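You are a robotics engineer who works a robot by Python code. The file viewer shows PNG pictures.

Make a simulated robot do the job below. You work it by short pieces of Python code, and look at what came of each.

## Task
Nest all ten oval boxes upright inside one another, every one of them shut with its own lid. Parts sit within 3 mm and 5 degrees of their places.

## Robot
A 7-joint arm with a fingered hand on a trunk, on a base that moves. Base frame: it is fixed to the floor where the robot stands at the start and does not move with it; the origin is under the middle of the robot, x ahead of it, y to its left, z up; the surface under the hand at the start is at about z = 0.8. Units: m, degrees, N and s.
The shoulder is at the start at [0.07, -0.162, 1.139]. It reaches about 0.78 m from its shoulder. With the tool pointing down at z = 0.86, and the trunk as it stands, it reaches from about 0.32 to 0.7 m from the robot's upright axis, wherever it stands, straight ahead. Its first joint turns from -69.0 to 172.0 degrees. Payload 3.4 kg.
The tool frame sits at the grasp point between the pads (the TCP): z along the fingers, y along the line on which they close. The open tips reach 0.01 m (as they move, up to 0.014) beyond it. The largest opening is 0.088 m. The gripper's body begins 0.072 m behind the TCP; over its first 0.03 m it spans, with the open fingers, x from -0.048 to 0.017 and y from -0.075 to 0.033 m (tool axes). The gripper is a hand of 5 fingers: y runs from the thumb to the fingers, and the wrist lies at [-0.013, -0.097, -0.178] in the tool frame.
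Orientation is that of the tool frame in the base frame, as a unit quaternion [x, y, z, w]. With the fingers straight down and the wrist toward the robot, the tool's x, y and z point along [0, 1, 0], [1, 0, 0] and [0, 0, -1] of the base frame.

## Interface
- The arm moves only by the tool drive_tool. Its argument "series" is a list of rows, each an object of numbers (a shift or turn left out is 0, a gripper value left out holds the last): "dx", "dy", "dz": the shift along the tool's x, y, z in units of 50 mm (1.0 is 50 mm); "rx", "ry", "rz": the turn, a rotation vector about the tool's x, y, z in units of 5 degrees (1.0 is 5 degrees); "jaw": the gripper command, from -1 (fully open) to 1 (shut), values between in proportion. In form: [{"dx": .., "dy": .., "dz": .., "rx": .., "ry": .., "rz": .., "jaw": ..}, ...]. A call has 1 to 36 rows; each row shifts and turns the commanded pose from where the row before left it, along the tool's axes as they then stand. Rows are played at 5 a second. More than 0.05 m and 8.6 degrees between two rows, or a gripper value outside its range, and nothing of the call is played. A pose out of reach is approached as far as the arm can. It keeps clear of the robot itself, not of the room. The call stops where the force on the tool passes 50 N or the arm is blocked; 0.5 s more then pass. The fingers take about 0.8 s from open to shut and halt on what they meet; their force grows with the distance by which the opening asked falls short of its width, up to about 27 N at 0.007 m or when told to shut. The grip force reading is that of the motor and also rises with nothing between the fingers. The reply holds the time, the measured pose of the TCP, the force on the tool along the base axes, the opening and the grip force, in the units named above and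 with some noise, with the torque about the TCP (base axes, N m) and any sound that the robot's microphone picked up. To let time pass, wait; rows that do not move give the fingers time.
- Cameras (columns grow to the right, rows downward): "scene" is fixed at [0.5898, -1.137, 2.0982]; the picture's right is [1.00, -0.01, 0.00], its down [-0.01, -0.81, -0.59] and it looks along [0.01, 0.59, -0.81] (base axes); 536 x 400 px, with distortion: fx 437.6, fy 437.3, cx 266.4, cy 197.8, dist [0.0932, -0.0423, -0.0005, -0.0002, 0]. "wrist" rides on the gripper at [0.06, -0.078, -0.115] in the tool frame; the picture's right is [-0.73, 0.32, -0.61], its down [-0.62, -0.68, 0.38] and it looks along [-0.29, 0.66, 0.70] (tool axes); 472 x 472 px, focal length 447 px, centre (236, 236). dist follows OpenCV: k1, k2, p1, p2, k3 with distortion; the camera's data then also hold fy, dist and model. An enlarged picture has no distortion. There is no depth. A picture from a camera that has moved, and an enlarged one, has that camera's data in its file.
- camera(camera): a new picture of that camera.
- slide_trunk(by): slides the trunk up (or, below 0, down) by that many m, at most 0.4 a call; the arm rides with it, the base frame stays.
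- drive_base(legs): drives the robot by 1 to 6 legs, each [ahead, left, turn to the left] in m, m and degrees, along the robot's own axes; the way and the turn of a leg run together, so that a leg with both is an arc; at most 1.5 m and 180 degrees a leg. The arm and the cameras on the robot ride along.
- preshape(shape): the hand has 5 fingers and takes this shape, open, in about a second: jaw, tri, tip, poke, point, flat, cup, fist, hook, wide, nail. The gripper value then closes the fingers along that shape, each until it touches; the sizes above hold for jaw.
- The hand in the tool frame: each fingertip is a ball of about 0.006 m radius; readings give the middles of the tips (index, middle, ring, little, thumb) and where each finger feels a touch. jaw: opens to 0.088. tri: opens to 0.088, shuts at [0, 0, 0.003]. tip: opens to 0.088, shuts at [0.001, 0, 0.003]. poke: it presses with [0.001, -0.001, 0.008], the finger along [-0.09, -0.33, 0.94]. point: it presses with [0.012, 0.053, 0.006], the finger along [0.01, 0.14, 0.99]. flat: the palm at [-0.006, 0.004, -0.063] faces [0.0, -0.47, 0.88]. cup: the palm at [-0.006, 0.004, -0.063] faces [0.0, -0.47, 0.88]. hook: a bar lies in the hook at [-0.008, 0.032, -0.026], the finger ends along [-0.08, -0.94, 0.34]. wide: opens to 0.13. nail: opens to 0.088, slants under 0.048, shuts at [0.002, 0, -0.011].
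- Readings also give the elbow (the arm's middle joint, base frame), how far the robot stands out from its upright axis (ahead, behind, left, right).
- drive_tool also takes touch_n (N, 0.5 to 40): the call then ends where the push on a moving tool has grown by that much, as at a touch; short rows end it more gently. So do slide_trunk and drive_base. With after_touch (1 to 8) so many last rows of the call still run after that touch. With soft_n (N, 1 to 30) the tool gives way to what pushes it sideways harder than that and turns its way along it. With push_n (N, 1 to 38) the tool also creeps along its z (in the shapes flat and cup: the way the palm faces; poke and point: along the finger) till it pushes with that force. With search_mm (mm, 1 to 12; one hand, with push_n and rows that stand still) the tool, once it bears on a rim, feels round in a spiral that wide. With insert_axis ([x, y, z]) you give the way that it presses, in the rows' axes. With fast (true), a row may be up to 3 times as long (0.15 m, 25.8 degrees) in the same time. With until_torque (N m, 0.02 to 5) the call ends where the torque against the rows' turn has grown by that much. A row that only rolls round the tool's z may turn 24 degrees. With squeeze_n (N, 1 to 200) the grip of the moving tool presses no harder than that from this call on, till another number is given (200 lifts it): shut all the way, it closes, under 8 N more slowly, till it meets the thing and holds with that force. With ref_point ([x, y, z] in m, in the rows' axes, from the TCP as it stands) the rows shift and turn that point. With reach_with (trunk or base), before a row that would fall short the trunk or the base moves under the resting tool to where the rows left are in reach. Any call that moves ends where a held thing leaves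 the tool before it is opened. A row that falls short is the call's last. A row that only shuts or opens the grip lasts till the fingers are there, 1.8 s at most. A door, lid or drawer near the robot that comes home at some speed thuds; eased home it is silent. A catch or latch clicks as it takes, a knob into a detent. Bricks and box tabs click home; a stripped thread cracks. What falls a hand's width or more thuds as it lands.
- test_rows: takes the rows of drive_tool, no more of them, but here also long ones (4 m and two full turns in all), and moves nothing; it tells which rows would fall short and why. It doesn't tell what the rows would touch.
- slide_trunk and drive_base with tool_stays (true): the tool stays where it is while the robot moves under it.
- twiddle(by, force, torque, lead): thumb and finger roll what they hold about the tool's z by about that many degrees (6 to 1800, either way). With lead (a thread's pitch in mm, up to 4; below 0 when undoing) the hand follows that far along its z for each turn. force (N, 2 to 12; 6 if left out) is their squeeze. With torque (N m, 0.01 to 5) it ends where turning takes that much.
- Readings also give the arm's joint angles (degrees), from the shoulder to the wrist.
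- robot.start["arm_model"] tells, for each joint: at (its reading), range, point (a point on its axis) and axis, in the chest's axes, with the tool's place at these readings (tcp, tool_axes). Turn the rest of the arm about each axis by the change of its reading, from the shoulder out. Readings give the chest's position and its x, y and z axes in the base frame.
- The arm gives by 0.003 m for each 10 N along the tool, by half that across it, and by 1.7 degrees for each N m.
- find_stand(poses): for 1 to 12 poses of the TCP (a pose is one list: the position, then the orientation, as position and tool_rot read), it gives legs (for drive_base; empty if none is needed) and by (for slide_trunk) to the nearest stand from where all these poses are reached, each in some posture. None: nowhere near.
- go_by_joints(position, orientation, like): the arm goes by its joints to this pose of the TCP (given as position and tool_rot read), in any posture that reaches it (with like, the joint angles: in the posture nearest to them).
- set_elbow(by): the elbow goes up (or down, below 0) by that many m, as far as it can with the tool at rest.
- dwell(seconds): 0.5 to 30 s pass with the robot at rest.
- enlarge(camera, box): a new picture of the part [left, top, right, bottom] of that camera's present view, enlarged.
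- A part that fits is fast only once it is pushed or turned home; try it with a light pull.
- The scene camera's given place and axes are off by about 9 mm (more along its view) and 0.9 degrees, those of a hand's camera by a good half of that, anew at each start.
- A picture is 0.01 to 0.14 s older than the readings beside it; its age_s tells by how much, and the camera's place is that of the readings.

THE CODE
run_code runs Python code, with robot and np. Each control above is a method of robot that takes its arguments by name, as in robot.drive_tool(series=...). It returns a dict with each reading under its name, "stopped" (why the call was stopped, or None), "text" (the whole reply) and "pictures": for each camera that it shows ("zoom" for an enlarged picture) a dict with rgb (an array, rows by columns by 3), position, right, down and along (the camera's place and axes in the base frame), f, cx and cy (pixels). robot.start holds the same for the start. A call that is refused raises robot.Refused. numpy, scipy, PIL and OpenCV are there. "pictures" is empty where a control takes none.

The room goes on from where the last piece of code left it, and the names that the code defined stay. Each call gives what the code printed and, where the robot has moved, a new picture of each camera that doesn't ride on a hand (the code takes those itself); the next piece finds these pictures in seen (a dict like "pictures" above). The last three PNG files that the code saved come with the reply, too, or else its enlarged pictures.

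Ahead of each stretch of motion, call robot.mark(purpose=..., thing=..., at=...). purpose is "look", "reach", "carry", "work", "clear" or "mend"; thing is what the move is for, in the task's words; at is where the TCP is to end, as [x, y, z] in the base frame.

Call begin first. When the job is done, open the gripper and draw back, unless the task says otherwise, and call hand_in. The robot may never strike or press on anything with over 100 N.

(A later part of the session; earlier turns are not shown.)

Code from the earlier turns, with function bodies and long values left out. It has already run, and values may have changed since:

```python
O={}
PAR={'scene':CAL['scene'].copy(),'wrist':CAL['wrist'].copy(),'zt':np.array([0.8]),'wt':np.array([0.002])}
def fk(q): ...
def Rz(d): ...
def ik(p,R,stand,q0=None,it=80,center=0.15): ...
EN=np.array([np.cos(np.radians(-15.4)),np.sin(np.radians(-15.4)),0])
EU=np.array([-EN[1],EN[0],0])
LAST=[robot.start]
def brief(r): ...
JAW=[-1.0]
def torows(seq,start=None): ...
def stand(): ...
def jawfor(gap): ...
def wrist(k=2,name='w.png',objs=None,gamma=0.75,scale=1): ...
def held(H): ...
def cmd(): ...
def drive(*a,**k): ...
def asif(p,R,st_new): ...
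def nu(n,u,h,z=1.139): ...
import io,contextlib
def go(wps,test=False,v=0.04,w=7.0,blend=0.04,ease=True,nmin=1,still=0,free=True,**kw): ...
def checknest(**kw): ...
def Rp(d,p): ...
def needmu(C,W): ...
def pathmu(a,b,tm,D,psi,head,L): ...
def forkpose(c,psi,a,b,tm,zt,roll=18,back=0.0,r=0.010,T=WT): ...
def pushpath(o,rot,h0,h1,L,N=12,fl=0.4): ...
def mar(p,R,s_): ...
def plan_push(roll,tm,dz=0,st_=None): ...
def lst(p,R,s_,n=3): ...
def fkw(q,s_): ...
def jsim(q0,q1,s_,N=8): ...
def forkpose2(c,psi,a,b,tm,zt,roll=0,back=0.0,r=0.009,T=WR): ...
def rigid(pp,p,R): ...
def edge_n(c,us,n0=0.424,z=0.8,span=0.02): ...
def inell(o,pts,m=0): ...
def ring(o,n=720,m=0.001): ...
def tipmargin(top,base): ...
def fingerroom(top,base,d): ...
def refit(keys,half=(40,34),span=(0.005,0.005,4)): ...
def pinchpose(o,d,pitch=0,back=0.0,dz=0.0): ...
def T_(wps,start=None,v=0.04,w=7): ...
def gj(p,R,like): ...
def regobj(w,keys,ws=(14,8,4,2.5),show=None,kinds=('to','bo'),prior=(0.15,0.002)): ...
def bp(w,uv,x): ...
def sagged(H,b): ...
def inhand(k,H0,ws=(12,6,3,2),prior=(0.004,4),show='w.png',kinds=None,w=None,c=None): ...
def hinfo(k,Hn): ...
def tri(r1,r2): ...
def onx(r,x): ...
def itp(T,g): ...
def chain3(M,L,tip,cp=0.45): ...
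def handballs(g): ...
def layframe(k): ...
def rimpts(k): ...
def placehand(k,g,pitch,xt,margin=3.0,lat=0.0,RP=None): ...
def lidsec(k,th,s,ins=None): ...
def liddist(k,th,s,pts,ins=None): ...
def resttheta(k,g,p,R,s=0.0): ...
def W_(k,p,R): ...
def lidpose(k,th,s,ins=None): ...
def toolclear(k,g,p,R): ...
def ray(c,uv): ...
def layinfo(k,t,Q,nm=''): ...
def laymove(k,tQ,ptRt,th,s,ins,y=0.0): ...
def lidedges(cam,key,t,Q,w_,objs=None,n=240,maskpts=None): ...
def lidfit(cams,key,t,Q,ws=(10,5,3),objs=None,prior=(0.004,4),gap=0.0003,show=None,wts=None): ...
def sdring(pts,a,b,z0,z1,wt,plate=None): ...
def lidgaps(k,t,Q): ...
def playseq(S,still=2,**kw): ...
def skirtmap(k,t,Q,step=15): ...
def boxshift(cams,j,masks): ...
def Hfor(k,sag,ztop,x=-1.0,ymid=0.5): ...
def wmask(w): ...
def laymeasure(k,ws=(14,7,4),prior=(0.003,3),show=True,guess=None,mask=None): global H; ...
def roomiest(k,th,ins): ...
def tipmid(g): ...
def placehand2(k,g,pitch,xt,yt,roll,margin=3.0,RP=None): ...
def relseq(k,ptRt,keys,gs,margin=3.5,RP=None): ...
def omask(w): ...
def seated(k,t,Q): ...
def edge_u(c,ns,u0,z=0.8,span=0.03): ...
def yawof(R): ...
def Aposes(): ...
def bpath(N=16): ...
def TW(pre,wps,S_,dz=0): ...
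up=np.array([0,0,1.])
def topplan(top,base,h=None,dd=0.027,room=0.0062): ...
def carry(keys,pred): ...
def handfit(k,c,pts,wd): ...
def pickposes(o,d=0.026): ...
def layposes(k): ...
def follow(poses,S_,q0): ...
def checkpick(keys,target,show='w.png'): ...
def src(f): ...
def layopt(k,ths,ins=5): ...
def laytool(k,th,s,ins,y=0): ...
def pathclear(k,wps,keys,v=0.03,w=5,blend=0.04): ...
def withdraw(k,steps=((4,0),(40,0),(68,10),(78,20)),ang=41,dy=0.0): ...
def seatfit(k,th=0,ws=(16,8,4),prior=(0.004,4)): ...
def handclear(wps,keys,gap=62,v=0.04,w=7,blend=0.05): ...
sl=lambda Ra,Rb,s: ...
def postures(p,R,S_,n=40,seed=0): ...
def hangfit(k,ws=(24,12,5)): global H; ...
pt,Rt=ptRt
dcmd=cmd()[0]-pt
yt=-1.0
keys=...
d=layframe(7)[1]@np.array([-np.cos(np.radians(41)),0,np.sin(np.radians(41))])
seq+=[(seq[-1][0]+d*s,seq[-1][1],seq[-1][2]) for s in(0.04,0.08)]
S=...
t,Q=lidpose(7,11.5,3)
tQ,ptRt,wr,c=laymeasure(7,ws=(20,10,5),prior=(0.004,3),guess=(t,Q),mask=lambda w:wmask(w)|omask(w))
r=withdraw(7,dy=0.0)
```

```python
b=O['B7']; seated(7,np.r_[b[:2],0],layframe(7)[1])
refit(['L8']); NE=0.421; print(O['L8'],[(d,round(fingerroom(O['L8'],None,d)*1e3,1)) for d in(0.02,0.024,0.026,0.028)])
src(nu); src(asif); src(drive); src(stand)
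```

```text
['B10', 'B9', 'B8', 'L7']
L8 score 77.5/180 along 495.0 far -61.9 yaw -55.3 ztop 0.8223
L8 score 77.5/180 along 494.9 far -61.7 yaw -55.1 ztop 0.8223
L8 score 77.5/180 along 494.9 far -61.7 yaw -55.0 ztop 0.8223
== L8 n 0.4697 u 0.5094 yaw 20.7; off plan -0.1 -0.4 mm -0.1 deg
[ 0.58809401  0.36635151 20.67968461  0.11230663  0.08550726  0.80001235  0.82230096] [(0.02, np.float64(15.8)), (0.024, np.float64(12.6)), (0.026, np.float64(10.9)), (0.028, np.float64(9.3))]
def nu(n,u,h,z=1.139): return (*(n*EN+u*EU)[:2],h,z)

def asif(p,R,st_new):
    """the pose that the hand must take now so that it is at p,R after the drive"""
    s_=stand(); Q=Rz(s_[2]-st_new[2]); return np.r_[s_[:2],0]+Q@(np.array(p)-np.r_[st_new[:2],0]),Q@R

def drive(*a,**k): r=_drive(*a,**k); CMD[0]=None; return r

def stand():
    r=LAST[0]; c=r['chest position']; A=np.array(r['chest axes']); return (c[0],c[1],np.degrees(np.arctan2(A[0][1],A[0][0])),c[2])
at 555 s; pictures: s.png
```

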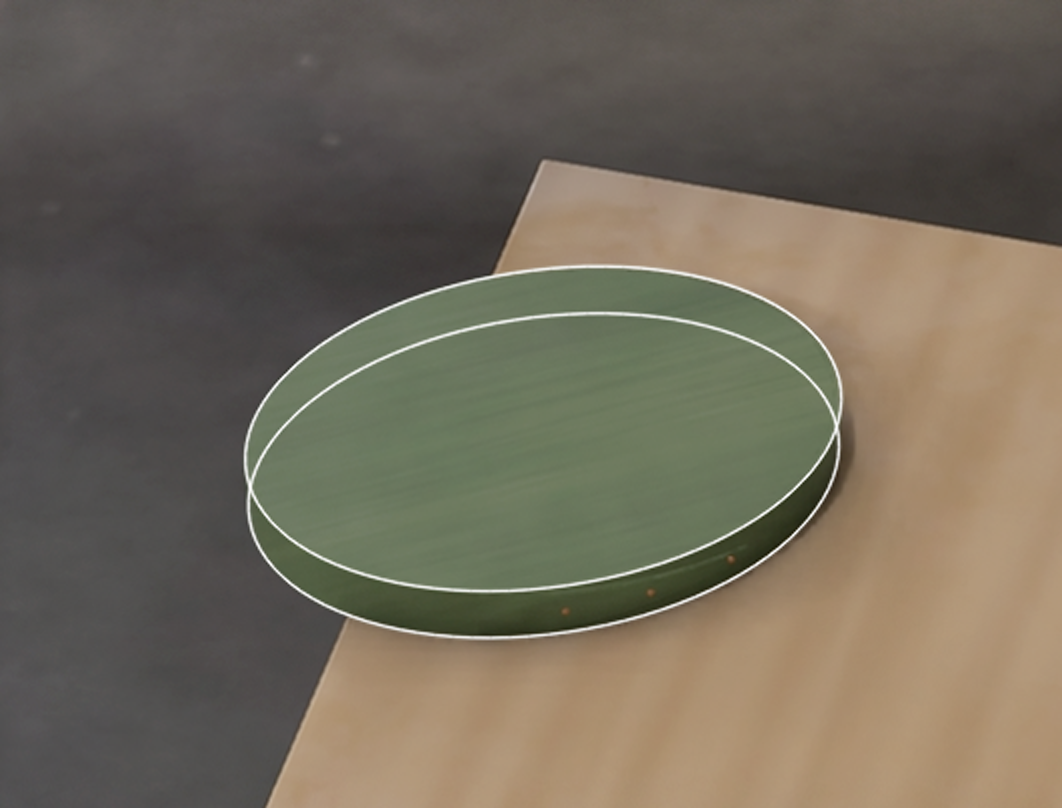

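```python
P8=pickposes(O['L8'],0.026); pk,Rk=P8[1]; pk0=P8[0][0]
for g in(66,54,36,10):
    B=handballs(g); q=B[:,:3]/1e3@Rk.T+pk; dh=np.maximum(0.421-q@EN,0); dz=np.maximum(q[:,2]-0.8,0); d=np.hypot(dh,dz)-B[:,3]/1e3; print(g,round(d.min()*1e3,1),int(B[d.argmin(),4]))
LP=layposes(8); res=[]
for n in(-0.08,-0.02,0.04,0.10):
  for u in(-0.1,0.0,0.1,0.2):
    for h in(0,15,30,45,60):
      for z in(1.2,1.298):
        S2=nu(n,u,h,z); q,e,m,pts=ik(*LP[1],S2,q0=[60,18,-80,62,-80,60,-60],it=50)
        if e>1e-3 or m<8: continue
        q2,e2,m2,pts2=ik(*P8[1],S2,q0=[70,30,-60,70,-60,-40,-60],it=60)
        if e2>1e-3 or m2<8: continue
        ml=min(follow(LP[1:],S2,q)[0]); mp=min(follow([P8[1],P8[0],P8[2]],S2,q2)[0]); wr_=P8[0][0]+Rk@[-0.013,-0.097,-0.178]
        res.append((min(ml,mp),n,u,h,z,ml,mp,round(float(np.linalg.norm(wr_[:2]-S2[:2])),2),np.round(q).tolist(),np.round(q2).tolist()))
for x in sorted(res,reverse=True)[:25]: print(x)
```

```text
66 10.9 0
54 10.7 0
36 10.7 0
10 15.0 0
(17, 0.1, 0.2, 15, 1.298, 21, 17, 0.15, [17.0, 91.0, -89.0, 71.0, 11.0, 60.0, -151.0], [3.0, 5.0, -65.0, 84.0, -48.0, -59.0, -102.0])
(17, 0.1, 0.2, 0, 1.298, 17, 18, 0.15, [20.0, 80.0, -62.0, 72.0, -29.0, 60.0, -121.0], [8.0, -1.0, -77.0, 76.0, -44.0, -56.0, -103.0])
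(17, -0.02, 0.1, 30, 1.298, 19, 17, 0.3, [13.0, 88.0, -86.0, 59.0, 20.0, 62.0, -143.0], [27.0, 10.0, -68.0, 65.0, -27.0, -57.0, -89.0])
(16, -0.08, 0.0, 45, 1.298, 16, 22, 0.42, [11.0, 87.0, -95.0, 52.0, 40.0, 65.0, -143.0], [41.0, 10.0, -67.0, 36.0, -18.0, -43.0, -81.0])
(15, 0.04, 0.1, 30, 1.298, 15, 15, 0.27, [26.0, 94.0, -106.0, 77.0, 29.0, 55.0, -156.0], [20.0, 5.0, -63.0, 69.0, -35.0, -61.0, -93.0])
(15, 0.04, 0.1, 15, 1.298, 30, 15, 0.27, [14.0, 86.0, -65.0, 79.0, -11.0, 47.0, -126.0], [25.0, -7.0, -76.0, 55.0, -33.0, -56.0, -91.0])
(14, -0.02, 0.1, 15, 1.298, 14, 17, 0.3, [22.0, 76.0, -59.0, 60.0, -26.0, 59.0, -115.0], [32.0, -6.0, -78.0, 49.0, -27.0, -49.0, -89.0])
(13, 0.04, 0.2, 15, 1.298, 13, 17, 0.19, [12.0, 83.0, -70.0, 54.0, -3.0, 68.0, -137.0], [13.0, 10.0, -69.0, 82.0, -38.0, -58.0, -99.0])
(12, 0.1, 0.1, 15, 1.298, 31, 12, 0.24, [20.0, 93.0, -83.0, 92.0, 3.0, 39.0, -141.0], [18.0, -11.0, -74.0, 58.0, -42.0, -60.0, -92.0])
(12, 0.1, 0.0, 45, 1.298, 23, 12, 0.33, [-6.0, 97.0, -97.0, 101.0, -112.0, -57.0, -11.0], [27.0, -3.0, -59.0, 51.0, -34.0, -65.0, -83.0])
(11, -0.08, 0.0, 30, 1.2, 12, 11, 0.42, [36.0, 94.0, -76.0, 73.0, -13.0, 53.0, -107.0], [50.0, 4.0, -75.0, 53.0, -5.0, -56.0, -96.0])
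(9, -0.02, -0.1, 45, 1.2, 22, 9, 0.47, [68.0, 113.0, -111.0, 100.0, -14.0, 32.0, -104.0], [54.0, -3.0, -70.0, 30.0, -6.0, -52.0, -91.0])
(9, -0.08, -0.1, 60, 1.2, 20, 9, 0.5, [90.0, 127.0, -122.0, 78.0, -25.0, 51.0, -99.0], [49.0, 25.0, -64.0, 50.0, -0.0, -56.0, -91.0])
(8, 0.04, 0.2, 0, 1.298, 8, 18, 0.19, [36.0, 69.0, -68.0, 53.0, -35.0, 70.0, -118.0], [18.0, 1.0, -80.0, 73.0, -35.0, -53.0, -101.0])
(8, 0.04, 0.1, 45, 1.298, 8, 15, 0.27, [111.0, 138.0, -135.0, 69.0, -42.0, 67.0, -116.0], [10.0, 13.0, -46.0, 80.0, -38.0, -64.0, -94.0])
(8, 0.04, 0.0, 45, 1.298, 8, 15, 0.35, [110.0, 136.0, -139.0, 89.0, -48.0, 50.0, -101.0], [31.0, 3.0, -62.0, 51.0, -27.0, -60.0, -83.0])
(8, 0.04, -0.1, 60, 1.2, 11, 8, 0.45, [4.0, 115.0, -108.0, 110.0, -111.0, -60.0, 2.0], [40.0, 14.0, -53.0, 61.0, -14.0, -72.0, -93.0])
(7, -0.02, 0.0, 30, 1.2, 28, 7, 0.38, [46.0, 103.0, -91.0, 91.0, -10.0, 42.0, -112.0], [44.0, 1.0, -72.0, 61.0, -11.0, -65.0, -96.0])
(6, 0.1, 0.2, 30, 1.2, 11, 6, 0.15, [79.0, 128.0, -124.0, 80.0, -22.0, 69.0, -126.0], [-13.0, 4.0, -42.0, 114.0, -47.0, -67.0, -126.0])
(6, 0.1, 0.2, 15, 1.2, 20, 6, 0.15, [50.0, 109.0, -103.0, 86.0, -11.0, 61.0, -130.0], [-4.0, 3.0, -56.0, 107.0, -43.0, -68.0, -126.0])
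(6, 0.1, 0.2, 0, 1.2, 13, 6, 0.15, [34.0, 93.0, -69.0, 87.0, -29.0, 61.0, -112.0], [3.0, -1.0, -70.0, 100.0, -38.0, -68.0, -126.0])
(6, -0.02, 0.0, 45, 1.2, 18, 6, 0.38, [78.0, 122.0, -120.0, 88.0, -17.0, 49.0, -110.0], [35.0, 17.0, -58.0, 77.0, -14.0, -72.0, -98.0])
(6, -0.08, 0.1, 30, 1.2, 10, 6, 0.35, [35.0, 94.0, -87.0, 53.0, -0.0, 71.0, -122.0], [38.0, 22.0, -70.0, 85.0, -9.0, -66.0, -98.0])
(6, -0.08, 0.0, 45, 1.2, 24, 6, 0.42, [68.0, 109.0, -118.0, 70.0, -1.0, 57.0, -119.0], [43.0, 24.0, -67.0, 71.0, -5.0, -64.0, -93.0])
(5, 0.1, 0.1, 15, 1.2, 24, 5, 0.24, [48.0, 108.0, -95.0, 106.0, -18.0, 42.0, -116.0], [11.0, -10.0, -62.0, 84.0, -41.0, -70.0, -118.0])
at 555 s; pictures: none, as the robot has not moved
```

```python
p0,R0=cmd(); qn=np.array(LAST[0]['joint angles'])
def after(S2):
    s_=stand(); Q=Rz(S2[2]-s_[2]); return np.r_[S2[:2],0]+Q@(p0-np.r_[s_[:2],0]),Q@R0
def longrows(poses,S2):
    rows=[]; cur=cmd()
    for p,R in poses:
        pr=asif(p,R,S2); rows+=torows([(pr[0],pr[1],JAW[0])],cur); cur=pr
    return rows
for cand in((-0.08,0.0,45),(-0.08,0.05,40),(-0.05,0.05,35),(-0.02,0.1,30),(-0.08,0.1,30),(-0.12,0.0,45)):
    S2=nu(*cand,stand()[3]); pa,Ra=after(S2)
    pre=[(pk0+[-0.0,-0.01,0.06],Rk)]+P8; car=[(0.5*(P8[2][0]+LP[0][0])+[0,0,0.06],sl(Rk,LP[0][1],0.5))]+LP
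    print(cand,'after',np.round([pa@EN,pa@EU],2),'|',robot.test_rows(series=longrows(pre,S2))['text'].split('\nfingertips')[0][:150])
    print('      ',robot.test_rows(series=longrows(pre+car,S2))['text'].split('\nfingertips')[0][:150]); print('      ',follow([(pa,Ra)]+pre+car,S2,qn))
```

```text
(-0.08, 0.0, 45) after [0.2  0.47] | every row is in reach
       would fall short: row 5, 6, 7, 8, 9 (row 5: joint 3, 5 at its end (1 is at the shoulder); short by 0.236 m and 21.0 degrees; another posture of the ar
       ([15, -1, -1, 1, 0, -1, 12, 16, 5, 20], array([ -46.,  116.,  -62.,   73., -140.,  -53.,   49.]))
(-0.08, 0.05, 40) after [0.24 0.49] | would fall short: row 1, 2, 3 (row 1: joint 5 at its end (1 is at the shoulder); short by 0.06 m and 36.0 degrees; another posture of the arm reaches 
       would fall short: row 1, 2, 3, 5, 6, 7, 8, 9 (row 1: joint 5 at its end (1 is at the shoulder); short by 0.06 m and 36.0 degrees; another posture of t
       ([15, -1, -1, -1, -1, -1, 8, 10, 0, 16], array([ -50.,  115.,  -57.,   67., -143.,  -56.,   50.]))
(-0.05, 0.05, 35) after [0.31 0.46] | every row is in reach
       would fall short: row 5, 6, 7, 8, 9 (row 5: joint 3, 5 at its end (1 is at the shoulder); short by 0.248 m and 22.0 degrees; another posture of the ar
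       ([15, -1, -1, -1, -1, -1, 7, 14, 13, 0], array([-60.,  65.,  56.,  78., -86.,  81., -66.]))
(-0.02, 0.1, 30) after [0.37 0.48] | would fall short: row 1, 2, 3 (row 1: joint 5 at its end (1 is at the shoulder); short by 0.053 m and 36.0 degrees; another posture of the arm reaches
       would fall short: row 1, 2, 3, 5, 6, 7, 8, 9 (row 1: joint 5 at its end (1 is at the shoulder); short by 0.053 m and 36.0 degrees; another posture of 
       ([15, -1, -1, -1, -1, -1, 13, 2, 3, 16], array([ -50.,  123.,  -55.,   80., -141.,  -50.,   39.]))
(-0.08, 0.1, 30) after [0.31 0.48] | would fall short: row 1, 2, 3, 4 (row 1: joint 5 at its end (1 is at the shoulder); short by 0.049 m and 33.0 degrees; another posture of the arm reac
       would fall short: row 1, 2, 3, 4, 5, 6, 7, 8 (row 1: joint 5 at its end (1 is at the shoulder); short by 0.049 m and 33.0 degrees; another posture of 
       ([15, -1, -1, -1, -1, 25, -1, -1, -1, 4], array([ -62.,  119.,  -43.,   59., -147.,  -60.,   52.]))
(-0.12, 0.0, 45) after [0.16 0.47] | would fall short: row 1 (row 1: joint 5 at its end (1 is at the shoulder); short by 0.064 m and 32.0 degrees; another posture of the arm reaches the l
       would fall short: row 1, 5, 6, 7, 8, 9 (row 1: joint 5 at its end (1 is at the shoulder); short by 0.064 m and 32.0 degrees; another posture of the ar
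       ([15, -1, -1, 9, 0, 22, 7, 3, -1, 12], array([ -54.,  111.,  -52.,   57., -147.,  -60.,   59.]))
at 555 s; pictures: scene
```

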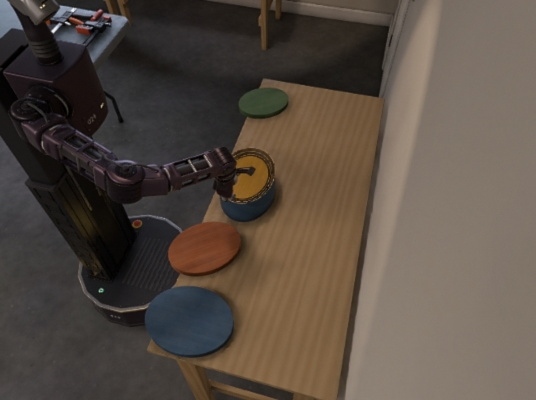

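```python
SL=nu(0,-0.1,-15,stand()[3])
for cand in((0.0,0.45,-15),(0.0,0.5,-15),(0.0,0.55,-15),(0.0,0.6,-15),(-0.04,0.45,0),(-0.04,0.5,0),(-0.04,0.55,0)):
    S2=nu(*cand,stand()[3]); pa,Ra=after(S2)
    Q=Rz(S2[2]-SL[2]); hov=(np.r_[S2[:2],0]+Q@(LP[0][0]-np.r_[SL[:2],0]),Q@LP[0][1])
    pm=0.45*pa+0.55*pk0; pm[2]=0.95; pre=[(pm,Rp(0.35*(73+cand[2]+15)+0.65*20.7,8)),(pk0+[-0.0,0.0,0.045],Rk)]+P8; car=[hov]
    print(cand,'after',np.round([pa@EN,pa@EU],2),'|',robot.test_rows(series=longrows(pre+car,S2))['text'].split('\nfingertips')[0][:150]); print('      ',follow([(pa,Ra)]+pre+car,S2,qn))
```

```text
(0.0, 0.45, -15) after [0.55 0.44] | every row is in reach
       ([15, 20, 17, 23, 16, 6, 24], array([ 54.,  29., -64.,  75., -78.,  57., -62.]))
(0.0, 0.5, -15) after [0.55 0.49] | every row is in reach
       ([15, 24, 25, 32, 24, 15, 24], array([ 54.,  29., -65.,  75., -78.,  57., -62.]))
(0.0, 0.55, -15) after [0.55 0.54] | every row is in reach
       ([15, 27, 30, 37, 34, 24, 24], array([ 54.,  29., -65.,  75., -78.,  57., -62.]))
(0.0, 0.6, -15) after [0.55 0.59] | every row is in reach
       ([15, 28, 34, 40, 45, 32, 24], array([ 54.,  29., -64.,  75., -78.,  57., -62.]))
(-0.04, 0.45, 0) after [0.49 0.58] | every row is in reach
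       ([15, 15, 20, 22, 19, 9, 23], array([ 53.,  29., -63.,  75., -79.,  58., -62.]))
(-0.04, 0.5, 0) after [0.49 0.63] | every row is in reach
       ([15, 18, 29, 30, 27, 19, 23], array([ 53.,  29., -63.,  75., -79.,  58., -62.]))
(-0.04, 0.55, 0) after [0.49 0.68] | every row is in reach
       ([15, 21, 28, 32, 36, 29, 23], array([ 53.,  29., -63.,  75., -79.,  58., -62.]))
at 555 s; pictures: scene
```

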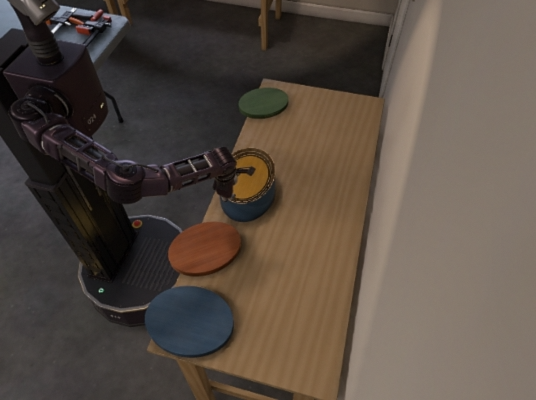

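```python
robot.mark(purpose='reach',thing='lid 8',at=[float(x) for x in pk])
r=drive(*nu(0.0,0.55,-15)[:3])
checknest(); print(O['L7'])
```

```text
t 559.0 stop None p [0.6703, 0.3675, 1.0103] yaw -119.4 zaxis [ 0.22   0.733 -0.644] F [0.3, -0.3, 0.1] T [0.01, 0.02, 0.0] gap 0.063 ff 0.0
   q [83.0, 24.3, -98.8, 73.4, -80.2, 70.1, -36.2] base [0.1474, 0.5257, -15.1] chest [0.1471, 0.5253, 1.2995] 
[359, 361, 361] L7 along 0.8 far -2.1 mm yaw -2.9 ztop 0.8983 inl 151 / 151
B10 abs -0.0 0.0 yaw -0.0
B9 abs -1.6 -0.7 yaw -0.3  rel -1.5 -0.7 |1.7| yaw -0.3
B8 abs -0.5 0.1 yaw -3.2  rel 1.0 0.8 |1.3| yaw -2.9
L7 abs 0.8 -2.1 yaw -2.9  rel 1.4 -2.2 |2.6| yaw 0.3
[ 0.52634274 -0.12733914 73.07626794  0.10081511  0.07623206  0.8768099   0.89825332]
at 559 s; pictures: scene, s.png
```

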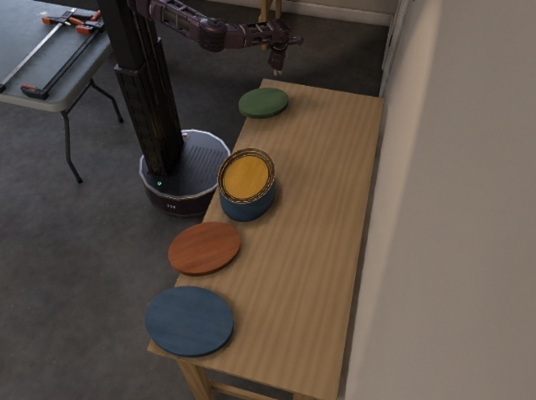

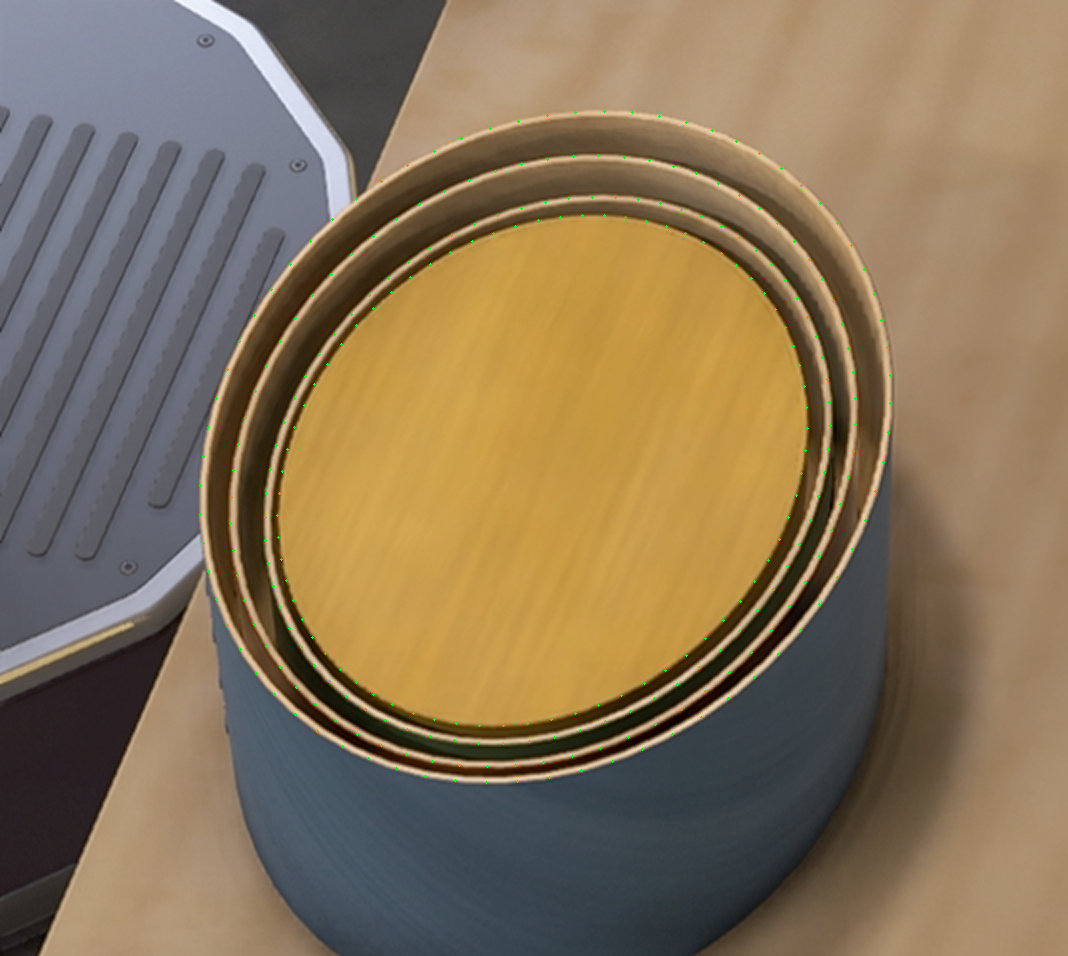

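```python
p0,R0=cmd(); pm=0.4*p0+0.6*pk0; pm[2]=0.955
wps=[(pm,Rp(0.35*73+0.65*20.7,10),JAW[0]),(pk0+[-0.005,0.0,0.05],Rk,JAW[0]),(pk0,Rk,jawfor(0.066))]
go(wps+P8[1:],test=True,blend=0.06); cl=handclear(wps,['B10','L8'],blend=0.06); print(cl); assert min(cl)>25
r=go(wps,blend=0.06,still=2)
pt,Rt=checkpick(['L8'],pk0)
```

```text
17 every row is in reach
[146, 136, 126, 117, 106, 92, 77, 60, 45, 34, 40, 39, 40]
t 563.0 stop None p [0.4392, 0.3115, 0.825] yaw -68.3 zaxis [0.935 0.355 0.   ] F [-0.1, -0.4, -0.4] T [0.01, 0.02, 0.02] gap 0.0667 ff 0.1
   q [-20.9, 39.7, -31.4, 102.7, -160.7, 10.9, 1.6] base [0.1474, 0.5257, -15.1] chest [0.1453, 0.526, 1.299] {'mean force': [0.05, 0.42, 0.06], "joints allow a turn about the tool's z of": [20.0, -120.0]}
   rows 15 err mm [-0.2  2.3  1.4] deg [-0.27 -0.11  0.12]
reg deg [0.06 0.04 0.04] mm [-2.  -0.1 -1.4] inl 112 / 112
true - target (tool axes) [-3.6  0.7 -0.1] [-0.36 -0.09  0.17]
at 563 s; pictures: scene, w.png
```

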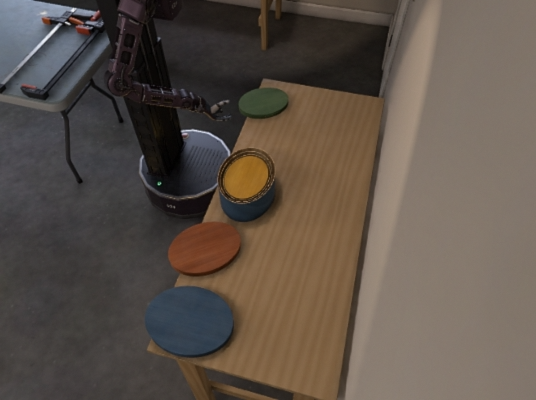

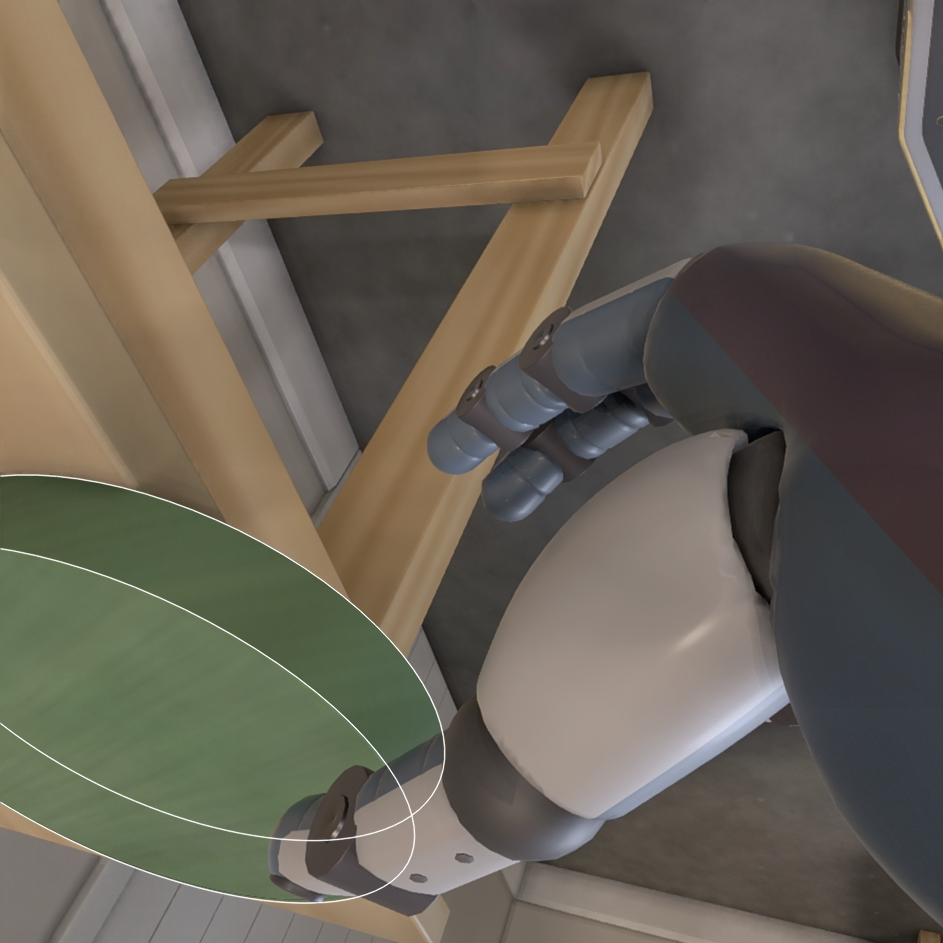

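```python
S2=stand(); Q=Rz(S2[2]-SL[2]); hov=(np.r_[S2[:2],0]+Q@(LP[0][0]-np.r_[SL[:2],0]),Q@LP[0][1])
tgt=pk+(cmd()[0]-pt)*0.8
go([(tgt,Rk),(tgt+0.06*up,Rk),hov],test=True,v=0.025,w=5,blend=0.0)
r=go([(tgt,Rk,jawfor(0.056))],v=0.014,still=2)
pt,Rt=checkpick(['L8'],pk)
```

```text
18 every row is in reach
t 565.1 stop None p [0.5077, 0.3341, 0.821] yaw 36.8 zaxis [0.937 0.348 0.004] F [0.5, 0.3, -0.4] T [0.0, -0.02, -0.04] gap 0.0569 ff 0.0
   q [-12.0, 28.7, -29.3, 96.3, -147.6, 19.1, -16.0] base [0.1474, 0.5257, -15.1] chest [0.1454, 0.5266, 1.3] {'mean force': [-0.2, -0.02, 0.01], "joints allow a turn about the tool's z of": [20.0, -40.0]}
   rows 10 err mm [ 1.8  1.7 -0.9] deg [ 0.15 -0.2  -0.29]
reg deg [0.04 0.07 0.03] mm [-0.5  0.4 -0.2] inl 134 / 134
true - target (tool axes) [0.1 1.5 1.2] [ 0.26 -0.19 -0.3 ]
at 565 s; pictures: scene, w.png
```

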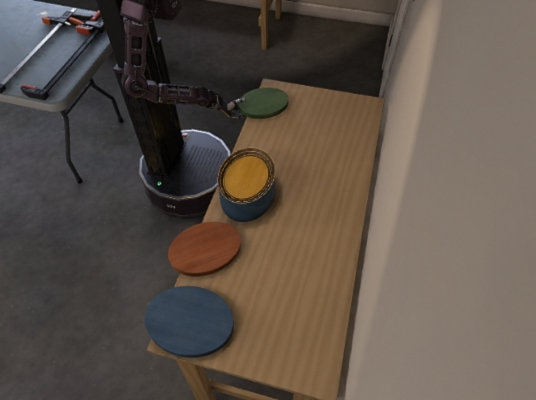

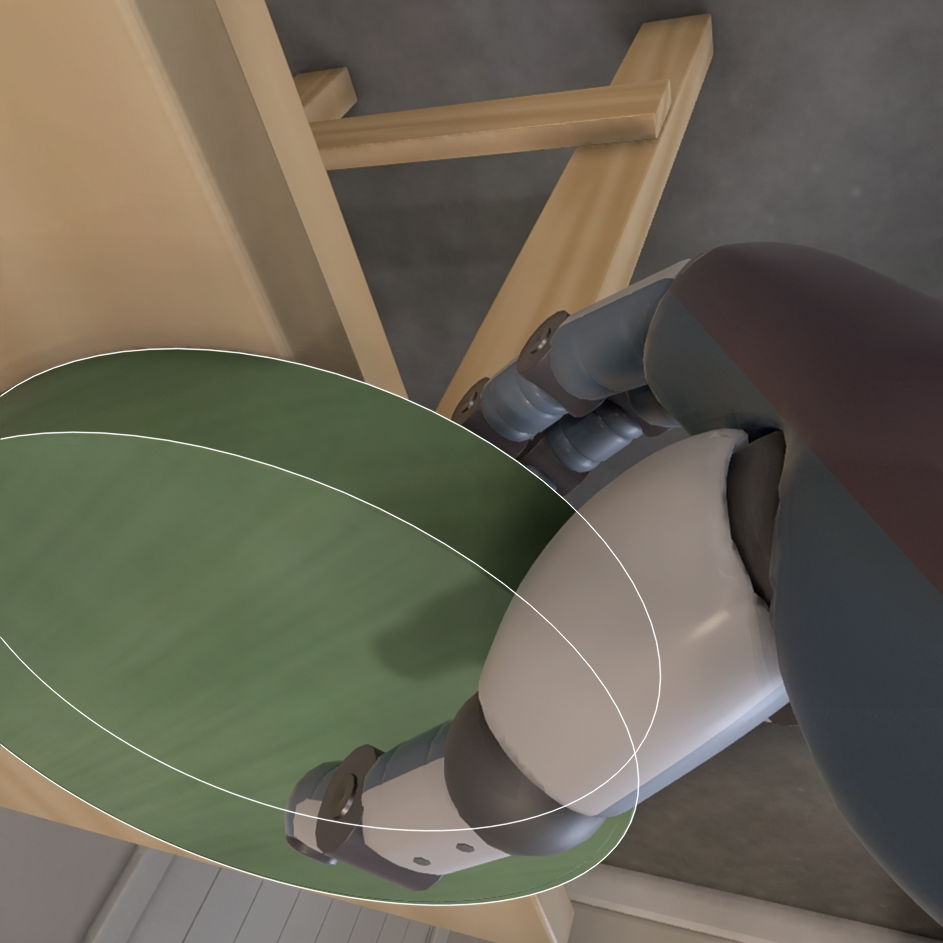

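```python
r=robot.drive_tool(series=[dict(jaw=jawfor(g)) for g in(.036,.022,.012)]+[dict(jaw=1),dict(jaw=1)]); JAW[0]=1; brief(r); print(r['fingertips'])
assert 0.004<r['finger_gap']<0.014
H=Hfor(8,9,-25); robot.mark(purpose='carry',thing='lid 8',at=[float(x) for x in laytool(8,11,2,5)[0]])
p0,R0=cmd(); r=go([(p0+0.065*up,R0)],v=0.009,still=2); print(r['fingertips'])
c,w=hangfit(8); layopt(8,(9,10,11,12))
```

```text
t 567.9 stop None p [0.5078, 0.3347, 0.821] yaw 32.6 zaxis [0.937 0.348 0.018] F [1.0, 1.0, 2.3] T [0.2, -0.44, 0.09] gap 0.0117 ff 26.5
   q [-11.8, 29.0, -29.8, 96.0, -146.9, 17.8, -16.1] base [0.1475, 0.5257, -15.1] chest [0.1453, 0.5268, 1.3] {'mean force': [0.19, 0.18, 0.44], 'touch': [[0.0082, 0.0198, -0.023], [-0.0065, 0.0016, -0.0001], None, None, [0.001, -0.0029, -0.0002]], "joints allow a turn about the tool's z of": [20.0, -40.0]}
[[0.0059, 0.0068, 0.0003], [-0.007, 0.0053, -0.001], [-0.0211, -0.0065, -0.0524], [-0.0298, -0.0071, -0.0568], [0.0015, -0.0059, -0.0003]]
t 570.4 stop None p [0.5069, 0.3331, 0.8858] yaw 55.2 zaxis [0.938 0.347 0.003] F [-1.0, 0.1, -0.8] T [-0.04, 0.06, 0.03] gap 0.0083 ff 27.0
   q [-16.4, 29.3, -21.8, 112.9, -151.2, 33.1, -11.7] base [0.1475, 0.5257, -15.1] chest [0.1454, 0.5266, 1.2999] {'mean force': [0.04, 0.21, -0.27], 'touch': [[0.0068, 0.0038, 0.0017], [-0.0075, 0.0026, 0.0033], [-0.0229, 0.0155, -0.0236], None, [0.0007, -0.0018, -0.0011]], "joints allow a turn about the tool's z of": [130.0, -30.0]}
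   rows 12 err mm [-0.2 -0.4 -0.5] deg [ 0.1  -0.01 -0.17]
[[0.0073, 0.0059, 0.0015], [-0.0091, 0.0069, 0.002], [-0.0207, -0.0038, -0.055], [-0.031, -0.0048, -0.0594], [0.0009, -0.0047, 0.0008]]
lidfit [('s', 'far', 121, -0.0, 0.2), ('s', 'in', 97, -0.0, 0.2), ('s', 'bo', 99, 0.2, 0.2), ('w', 'far', 115, 0.0, 0.3), ('w', 'in', 38, -0.3, 0.4), ('w', 'bo', 32, 0.3, 0.6)] gap [0.6 0.3 0.3]
in hand: apex top [ -2.3  -5.6 -26. ] sag 11.1 yaw 1.6 roll 0.6
9 (-2.2, 1) (array([ 1.1, -0.3, -0.3]), np.float64(1.02)) [('B8', 1.5, [109.0, -0.0, 896.0]), ('B9', 1.2, [73.0, -66.0, 908.0])] pitch -2.1
10 (1.9, 1) (array([ 1.1, -0.3, -0.3]), np.float64(0.99)) [('B8', 1.5, [109.0, -0.0, 896.0]), ('B9', 1.2, [76.0, -64.0, 908.0])] pitch -1.1
11 (6.0, 1) (array([ 1. , -0.3, -0.3]), np.float64(0.96)) [('B8', 1.5, [109.0, -0.0, 896.0]), ('B9', 1.1, [79.0, -62.0, 908.0])] pitch -0.1
12 (10.0, 1) (array([ 1. , -0.3, -0.3]), np.float64(0.93)) [('B8', 1.5, [109.0, -0.0, 896.0]), ('B9', 1.1, [84.0, -59.0, 908.0])] pitch 0.9
at 570 s; pictures: scene, s.png, w.png
```

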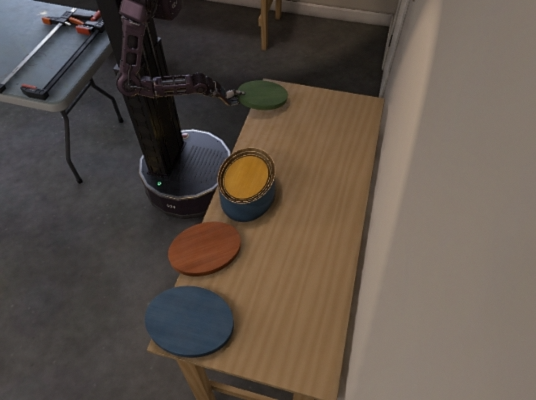

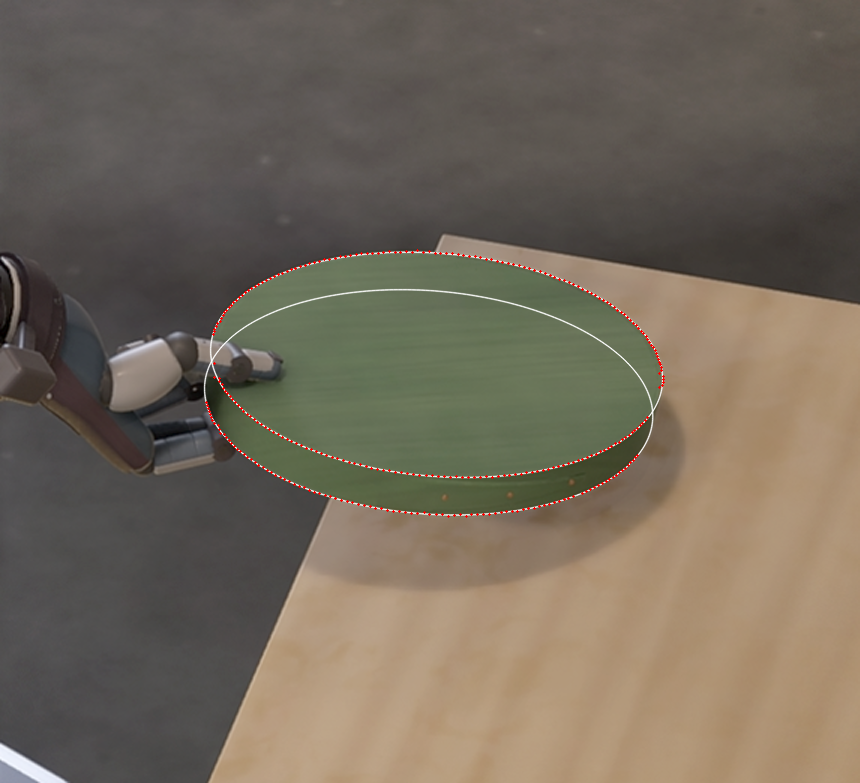

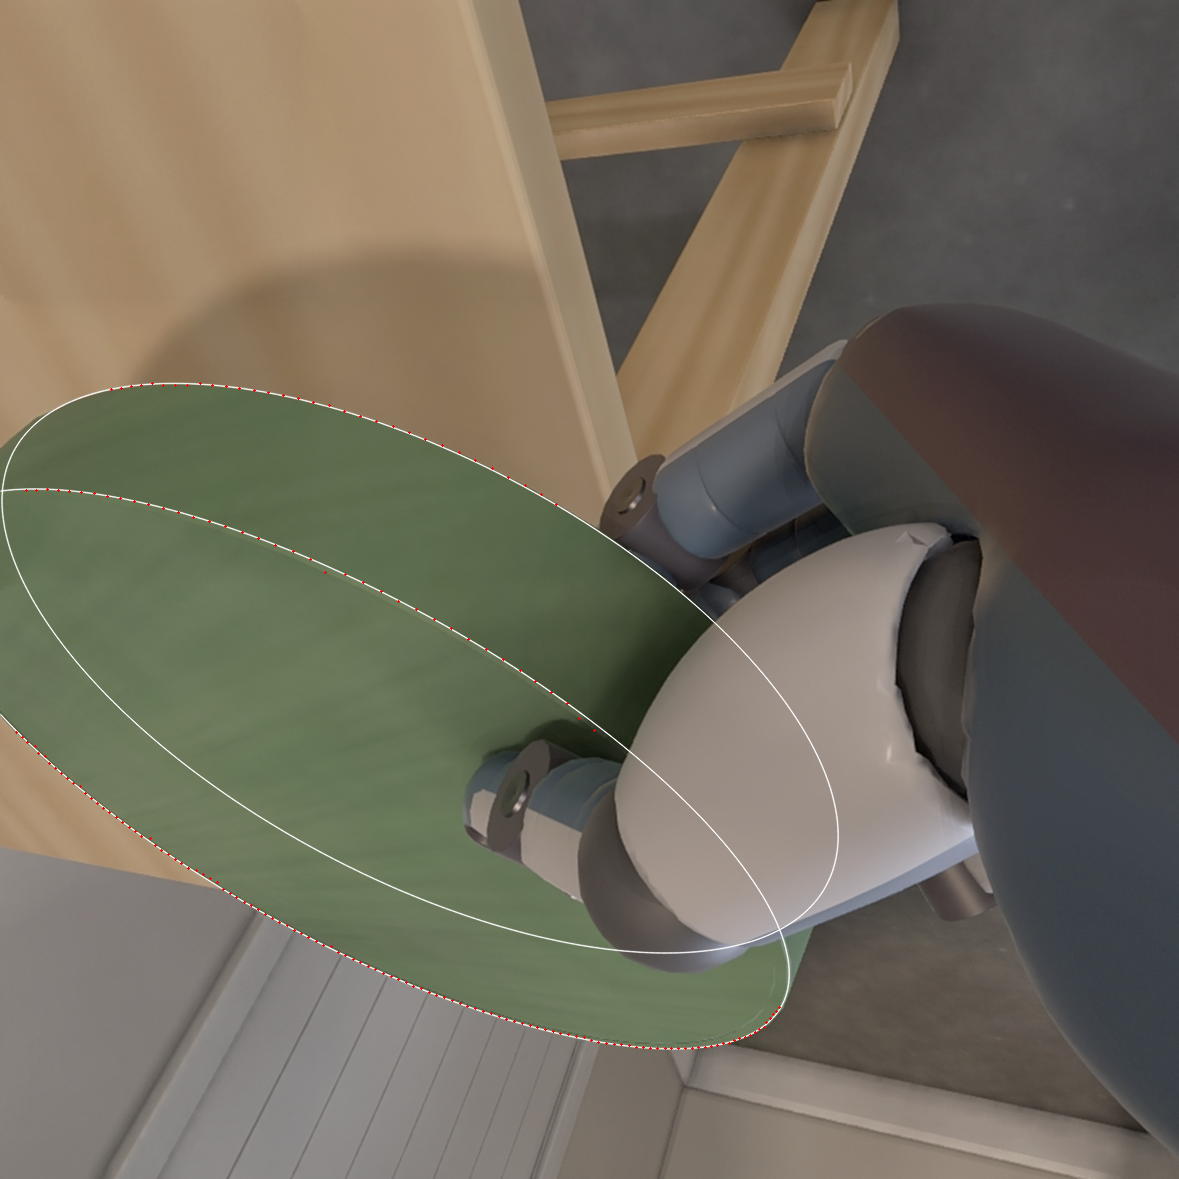

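```python
pl,Rl=laytool(8,11,1.2,-48); S2=stand(); Q=Rz(S2[2]-SL[2]); hov=(np.r_[S2[:2],0]+Q@(pl-np.r_[SL[:2],0]),Q@Rl); print(np.round(hov[0],3))
go([hov],test=True,v=0.026,w=4.5); print(follow([cmd(),hov],S2,LAST[0]['joint angles']))
r=go([hov],v=0.026,w=4.5,still=1); print(r['fingertips'])
t,Q=held(H); a,b,h=PAR['sL8']; print('low end z',(t+Q@[a,0,0])[2])
w=wrist(name='w.png')
```

```text
[0.677 0.414 1.008]
14 every row is in reach
([21, 23], array([ 53.,  28., -64.,  70., -74.,  58., -69.]))
t 574.4 stop None p [0.6766, 0.4154, 1.0073] yaw -34.4 zaxis [ 0.269  0.963 -0.001] F [-0.3, 0.1, -0.9] T [-0.05, 0.04, 0.01] gap 0.0073 ff 26.9
   q [44.9, 22.5, -45.8, 71.3, -88.5, 68.6, -67.1] base [0.1475, 0.5257, -15.1] chest [0.1471, 0.5274, 1.3009] {'touch': [[0.0056, 0.003, 0.0027], [-0.0032, 0.003, 0.0038], None, None, [-0.0001, -0.0021, 0.0003]], "joints allow a turn about the tool's z of": [30.0, -70.0]}
   rows 15 err mm [-0.8  1.1 -0.8] deg [-0.09  0.12  0.25]
[[0.0066, 0.0062, 0.0012], [-0.0077, 0.0059, -0.0002], [-0.0207, -0.0038, -0.055], [-0.031, -0.0048, -0.0594], [-0.0002, -0.0047, 0.0011]]
low end z 0.9477646512164785
at 574 s; pictures: scene, w.png
```

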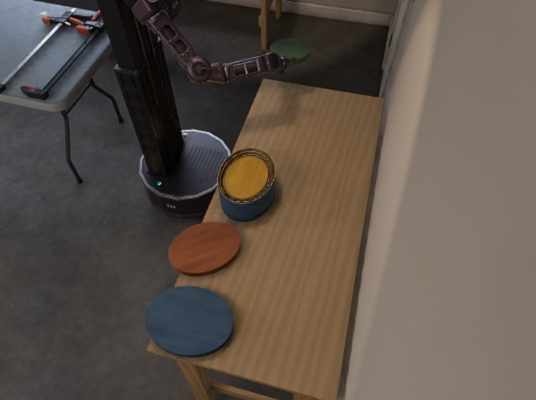

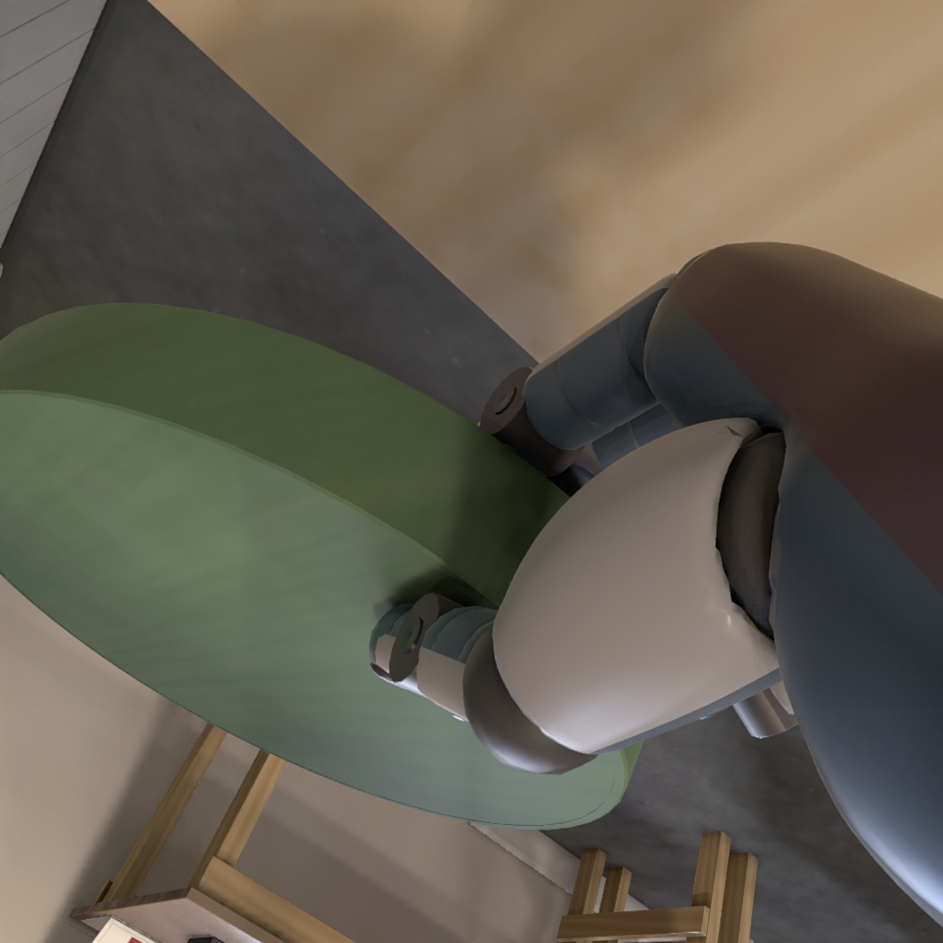

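```python
r=drive(*SL[:3]); print(r['fingertips'])
tQ,ptRt,wr,c=laymeasure(8,ws=(22,12,6,4),prior=(0.005,4))
def best(k,th,ins):
    c0,F,_=layframe(k); out=[]
    for s in np.arange(0.6,4.1,0.4):
        for y in np.arange(-1.2,1.3,0.4):
            for ya in(-1,0,1,2):
                t,Q=lidpose(k,th,s,ins); g=lidgaps(k,t+F[:,1]*y/1e3,Rz(ya)@Q); out.append((min(x[1] for x in g),sum(x[1] for x in g),round(s,1),round(y,1),ya))
    return sorted(out,reverse=True)[:6]
print(best(8,11,5)); print(best(8,10,16))
```

```text
t 578.7 stop None p [0.5077, -0.1997, 1.0077] yaw -21.4 zaxis [ 0.255  0.967 -0.001] F [0.1, 1.4, -1.1] T [-0.06, 0.04, -0.04] gap 0.0072 ff 26.7
   q [44.8, 22.5, -45.8, 71.3, -88.5, 68.5, -67.2] base [-0.0239, -0.0955, -14.8] chest [-0.0231, -0.0958, 1.3011] {'touch': [[0.0077, 0.0033, 0.0019], [-0.0059, 0.0033, 0.0047], [-0.023, 0.0147, -0.0245], None, [-0.0001, -0.0013, -0.0004]]}
[[0.0082, 0.0057, 0.0007], [-0.0082, 0.005, 0.0004], [-0.0207, -0.0038, -0.055], [-0.031, -0.0048, -0.0594], [-0.0002, -0.0047, 0.0011]]
reg deg [0.01 0.07 0.06] mm [ 0.2  0.7 -1. ] inl 342 / 349
lidfit [('s', 'far', 123, -0.2, 0.2), ('s', 'in', 87, -0.4, 0.4), ('s', 'bo', 72, -0.1, 0.2), ('w', 'far', 115, 0.2, 0.2), ('w', 'in', 37, 0.5, 0.5), ('w', 'bo', 32, 0.1, 0.5)] gap [-0.  -0.3  0. ]
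guess tilt 11.1 roll 0.1 yaw 0.7 | far corner s 6.4 y 3.5 over rim 45.6 | near bottom x -104.4 y 0.7 z 989.7
both tilt 11.7 roll -1.6 yaw 1.3 | far corner s 7.4 y 3.1 over rim 44.7 | near bottom x -103.0 y -1.7 z 991.3
in hand: apex top [ -0.6  -7.1 -24.4] sag 11.7 yaw 1.1 roll -1.2
true-cmd [-1.  -0.4 -1.7] hand clear (56.5, 1) [('B8', 45.2, [116.0, 11.0, 946.0]), ('B9', 37.9, [116.0, 12.0, 946.0])]
[(1.7, 3.4, np.float64(2.6), np.float64(0.4), 2), (1.7, 3.4, np.float64(2.2), np.float64(0.0), 2), (1.6, 3.4000000000000004, np.float64(2.2), np.float64(0.8), 1), (1.6, 3.3, np.float64(3.0), np.float64(0.8), 2), (1.6, 3.3, np.float64(2.6), np.float64(1.2), 1), (1.6, 3.3, np.float64(2.2), np.float64(1.2), 0)]
[(0.9, 2.0, np.float64(1.8), np.float64(0.4), 2), (0.9, 1.9, np.float64(1.8), np.float64(1.2), 1), (0.9, 1.9, np.float64(1.4), np.float64(0.8), 1), (0.9, 1.9, np.float64(1.4), np.float64(0.0), 2), (0.9, 1.8, np.float64(1.0), np.float64(0.8), 0), (0.8, 1.9000000000000001, np.float64(1.8), np.float64(0.8), 2)]
at 579 s; pictures: scene, s.png, w.png
```

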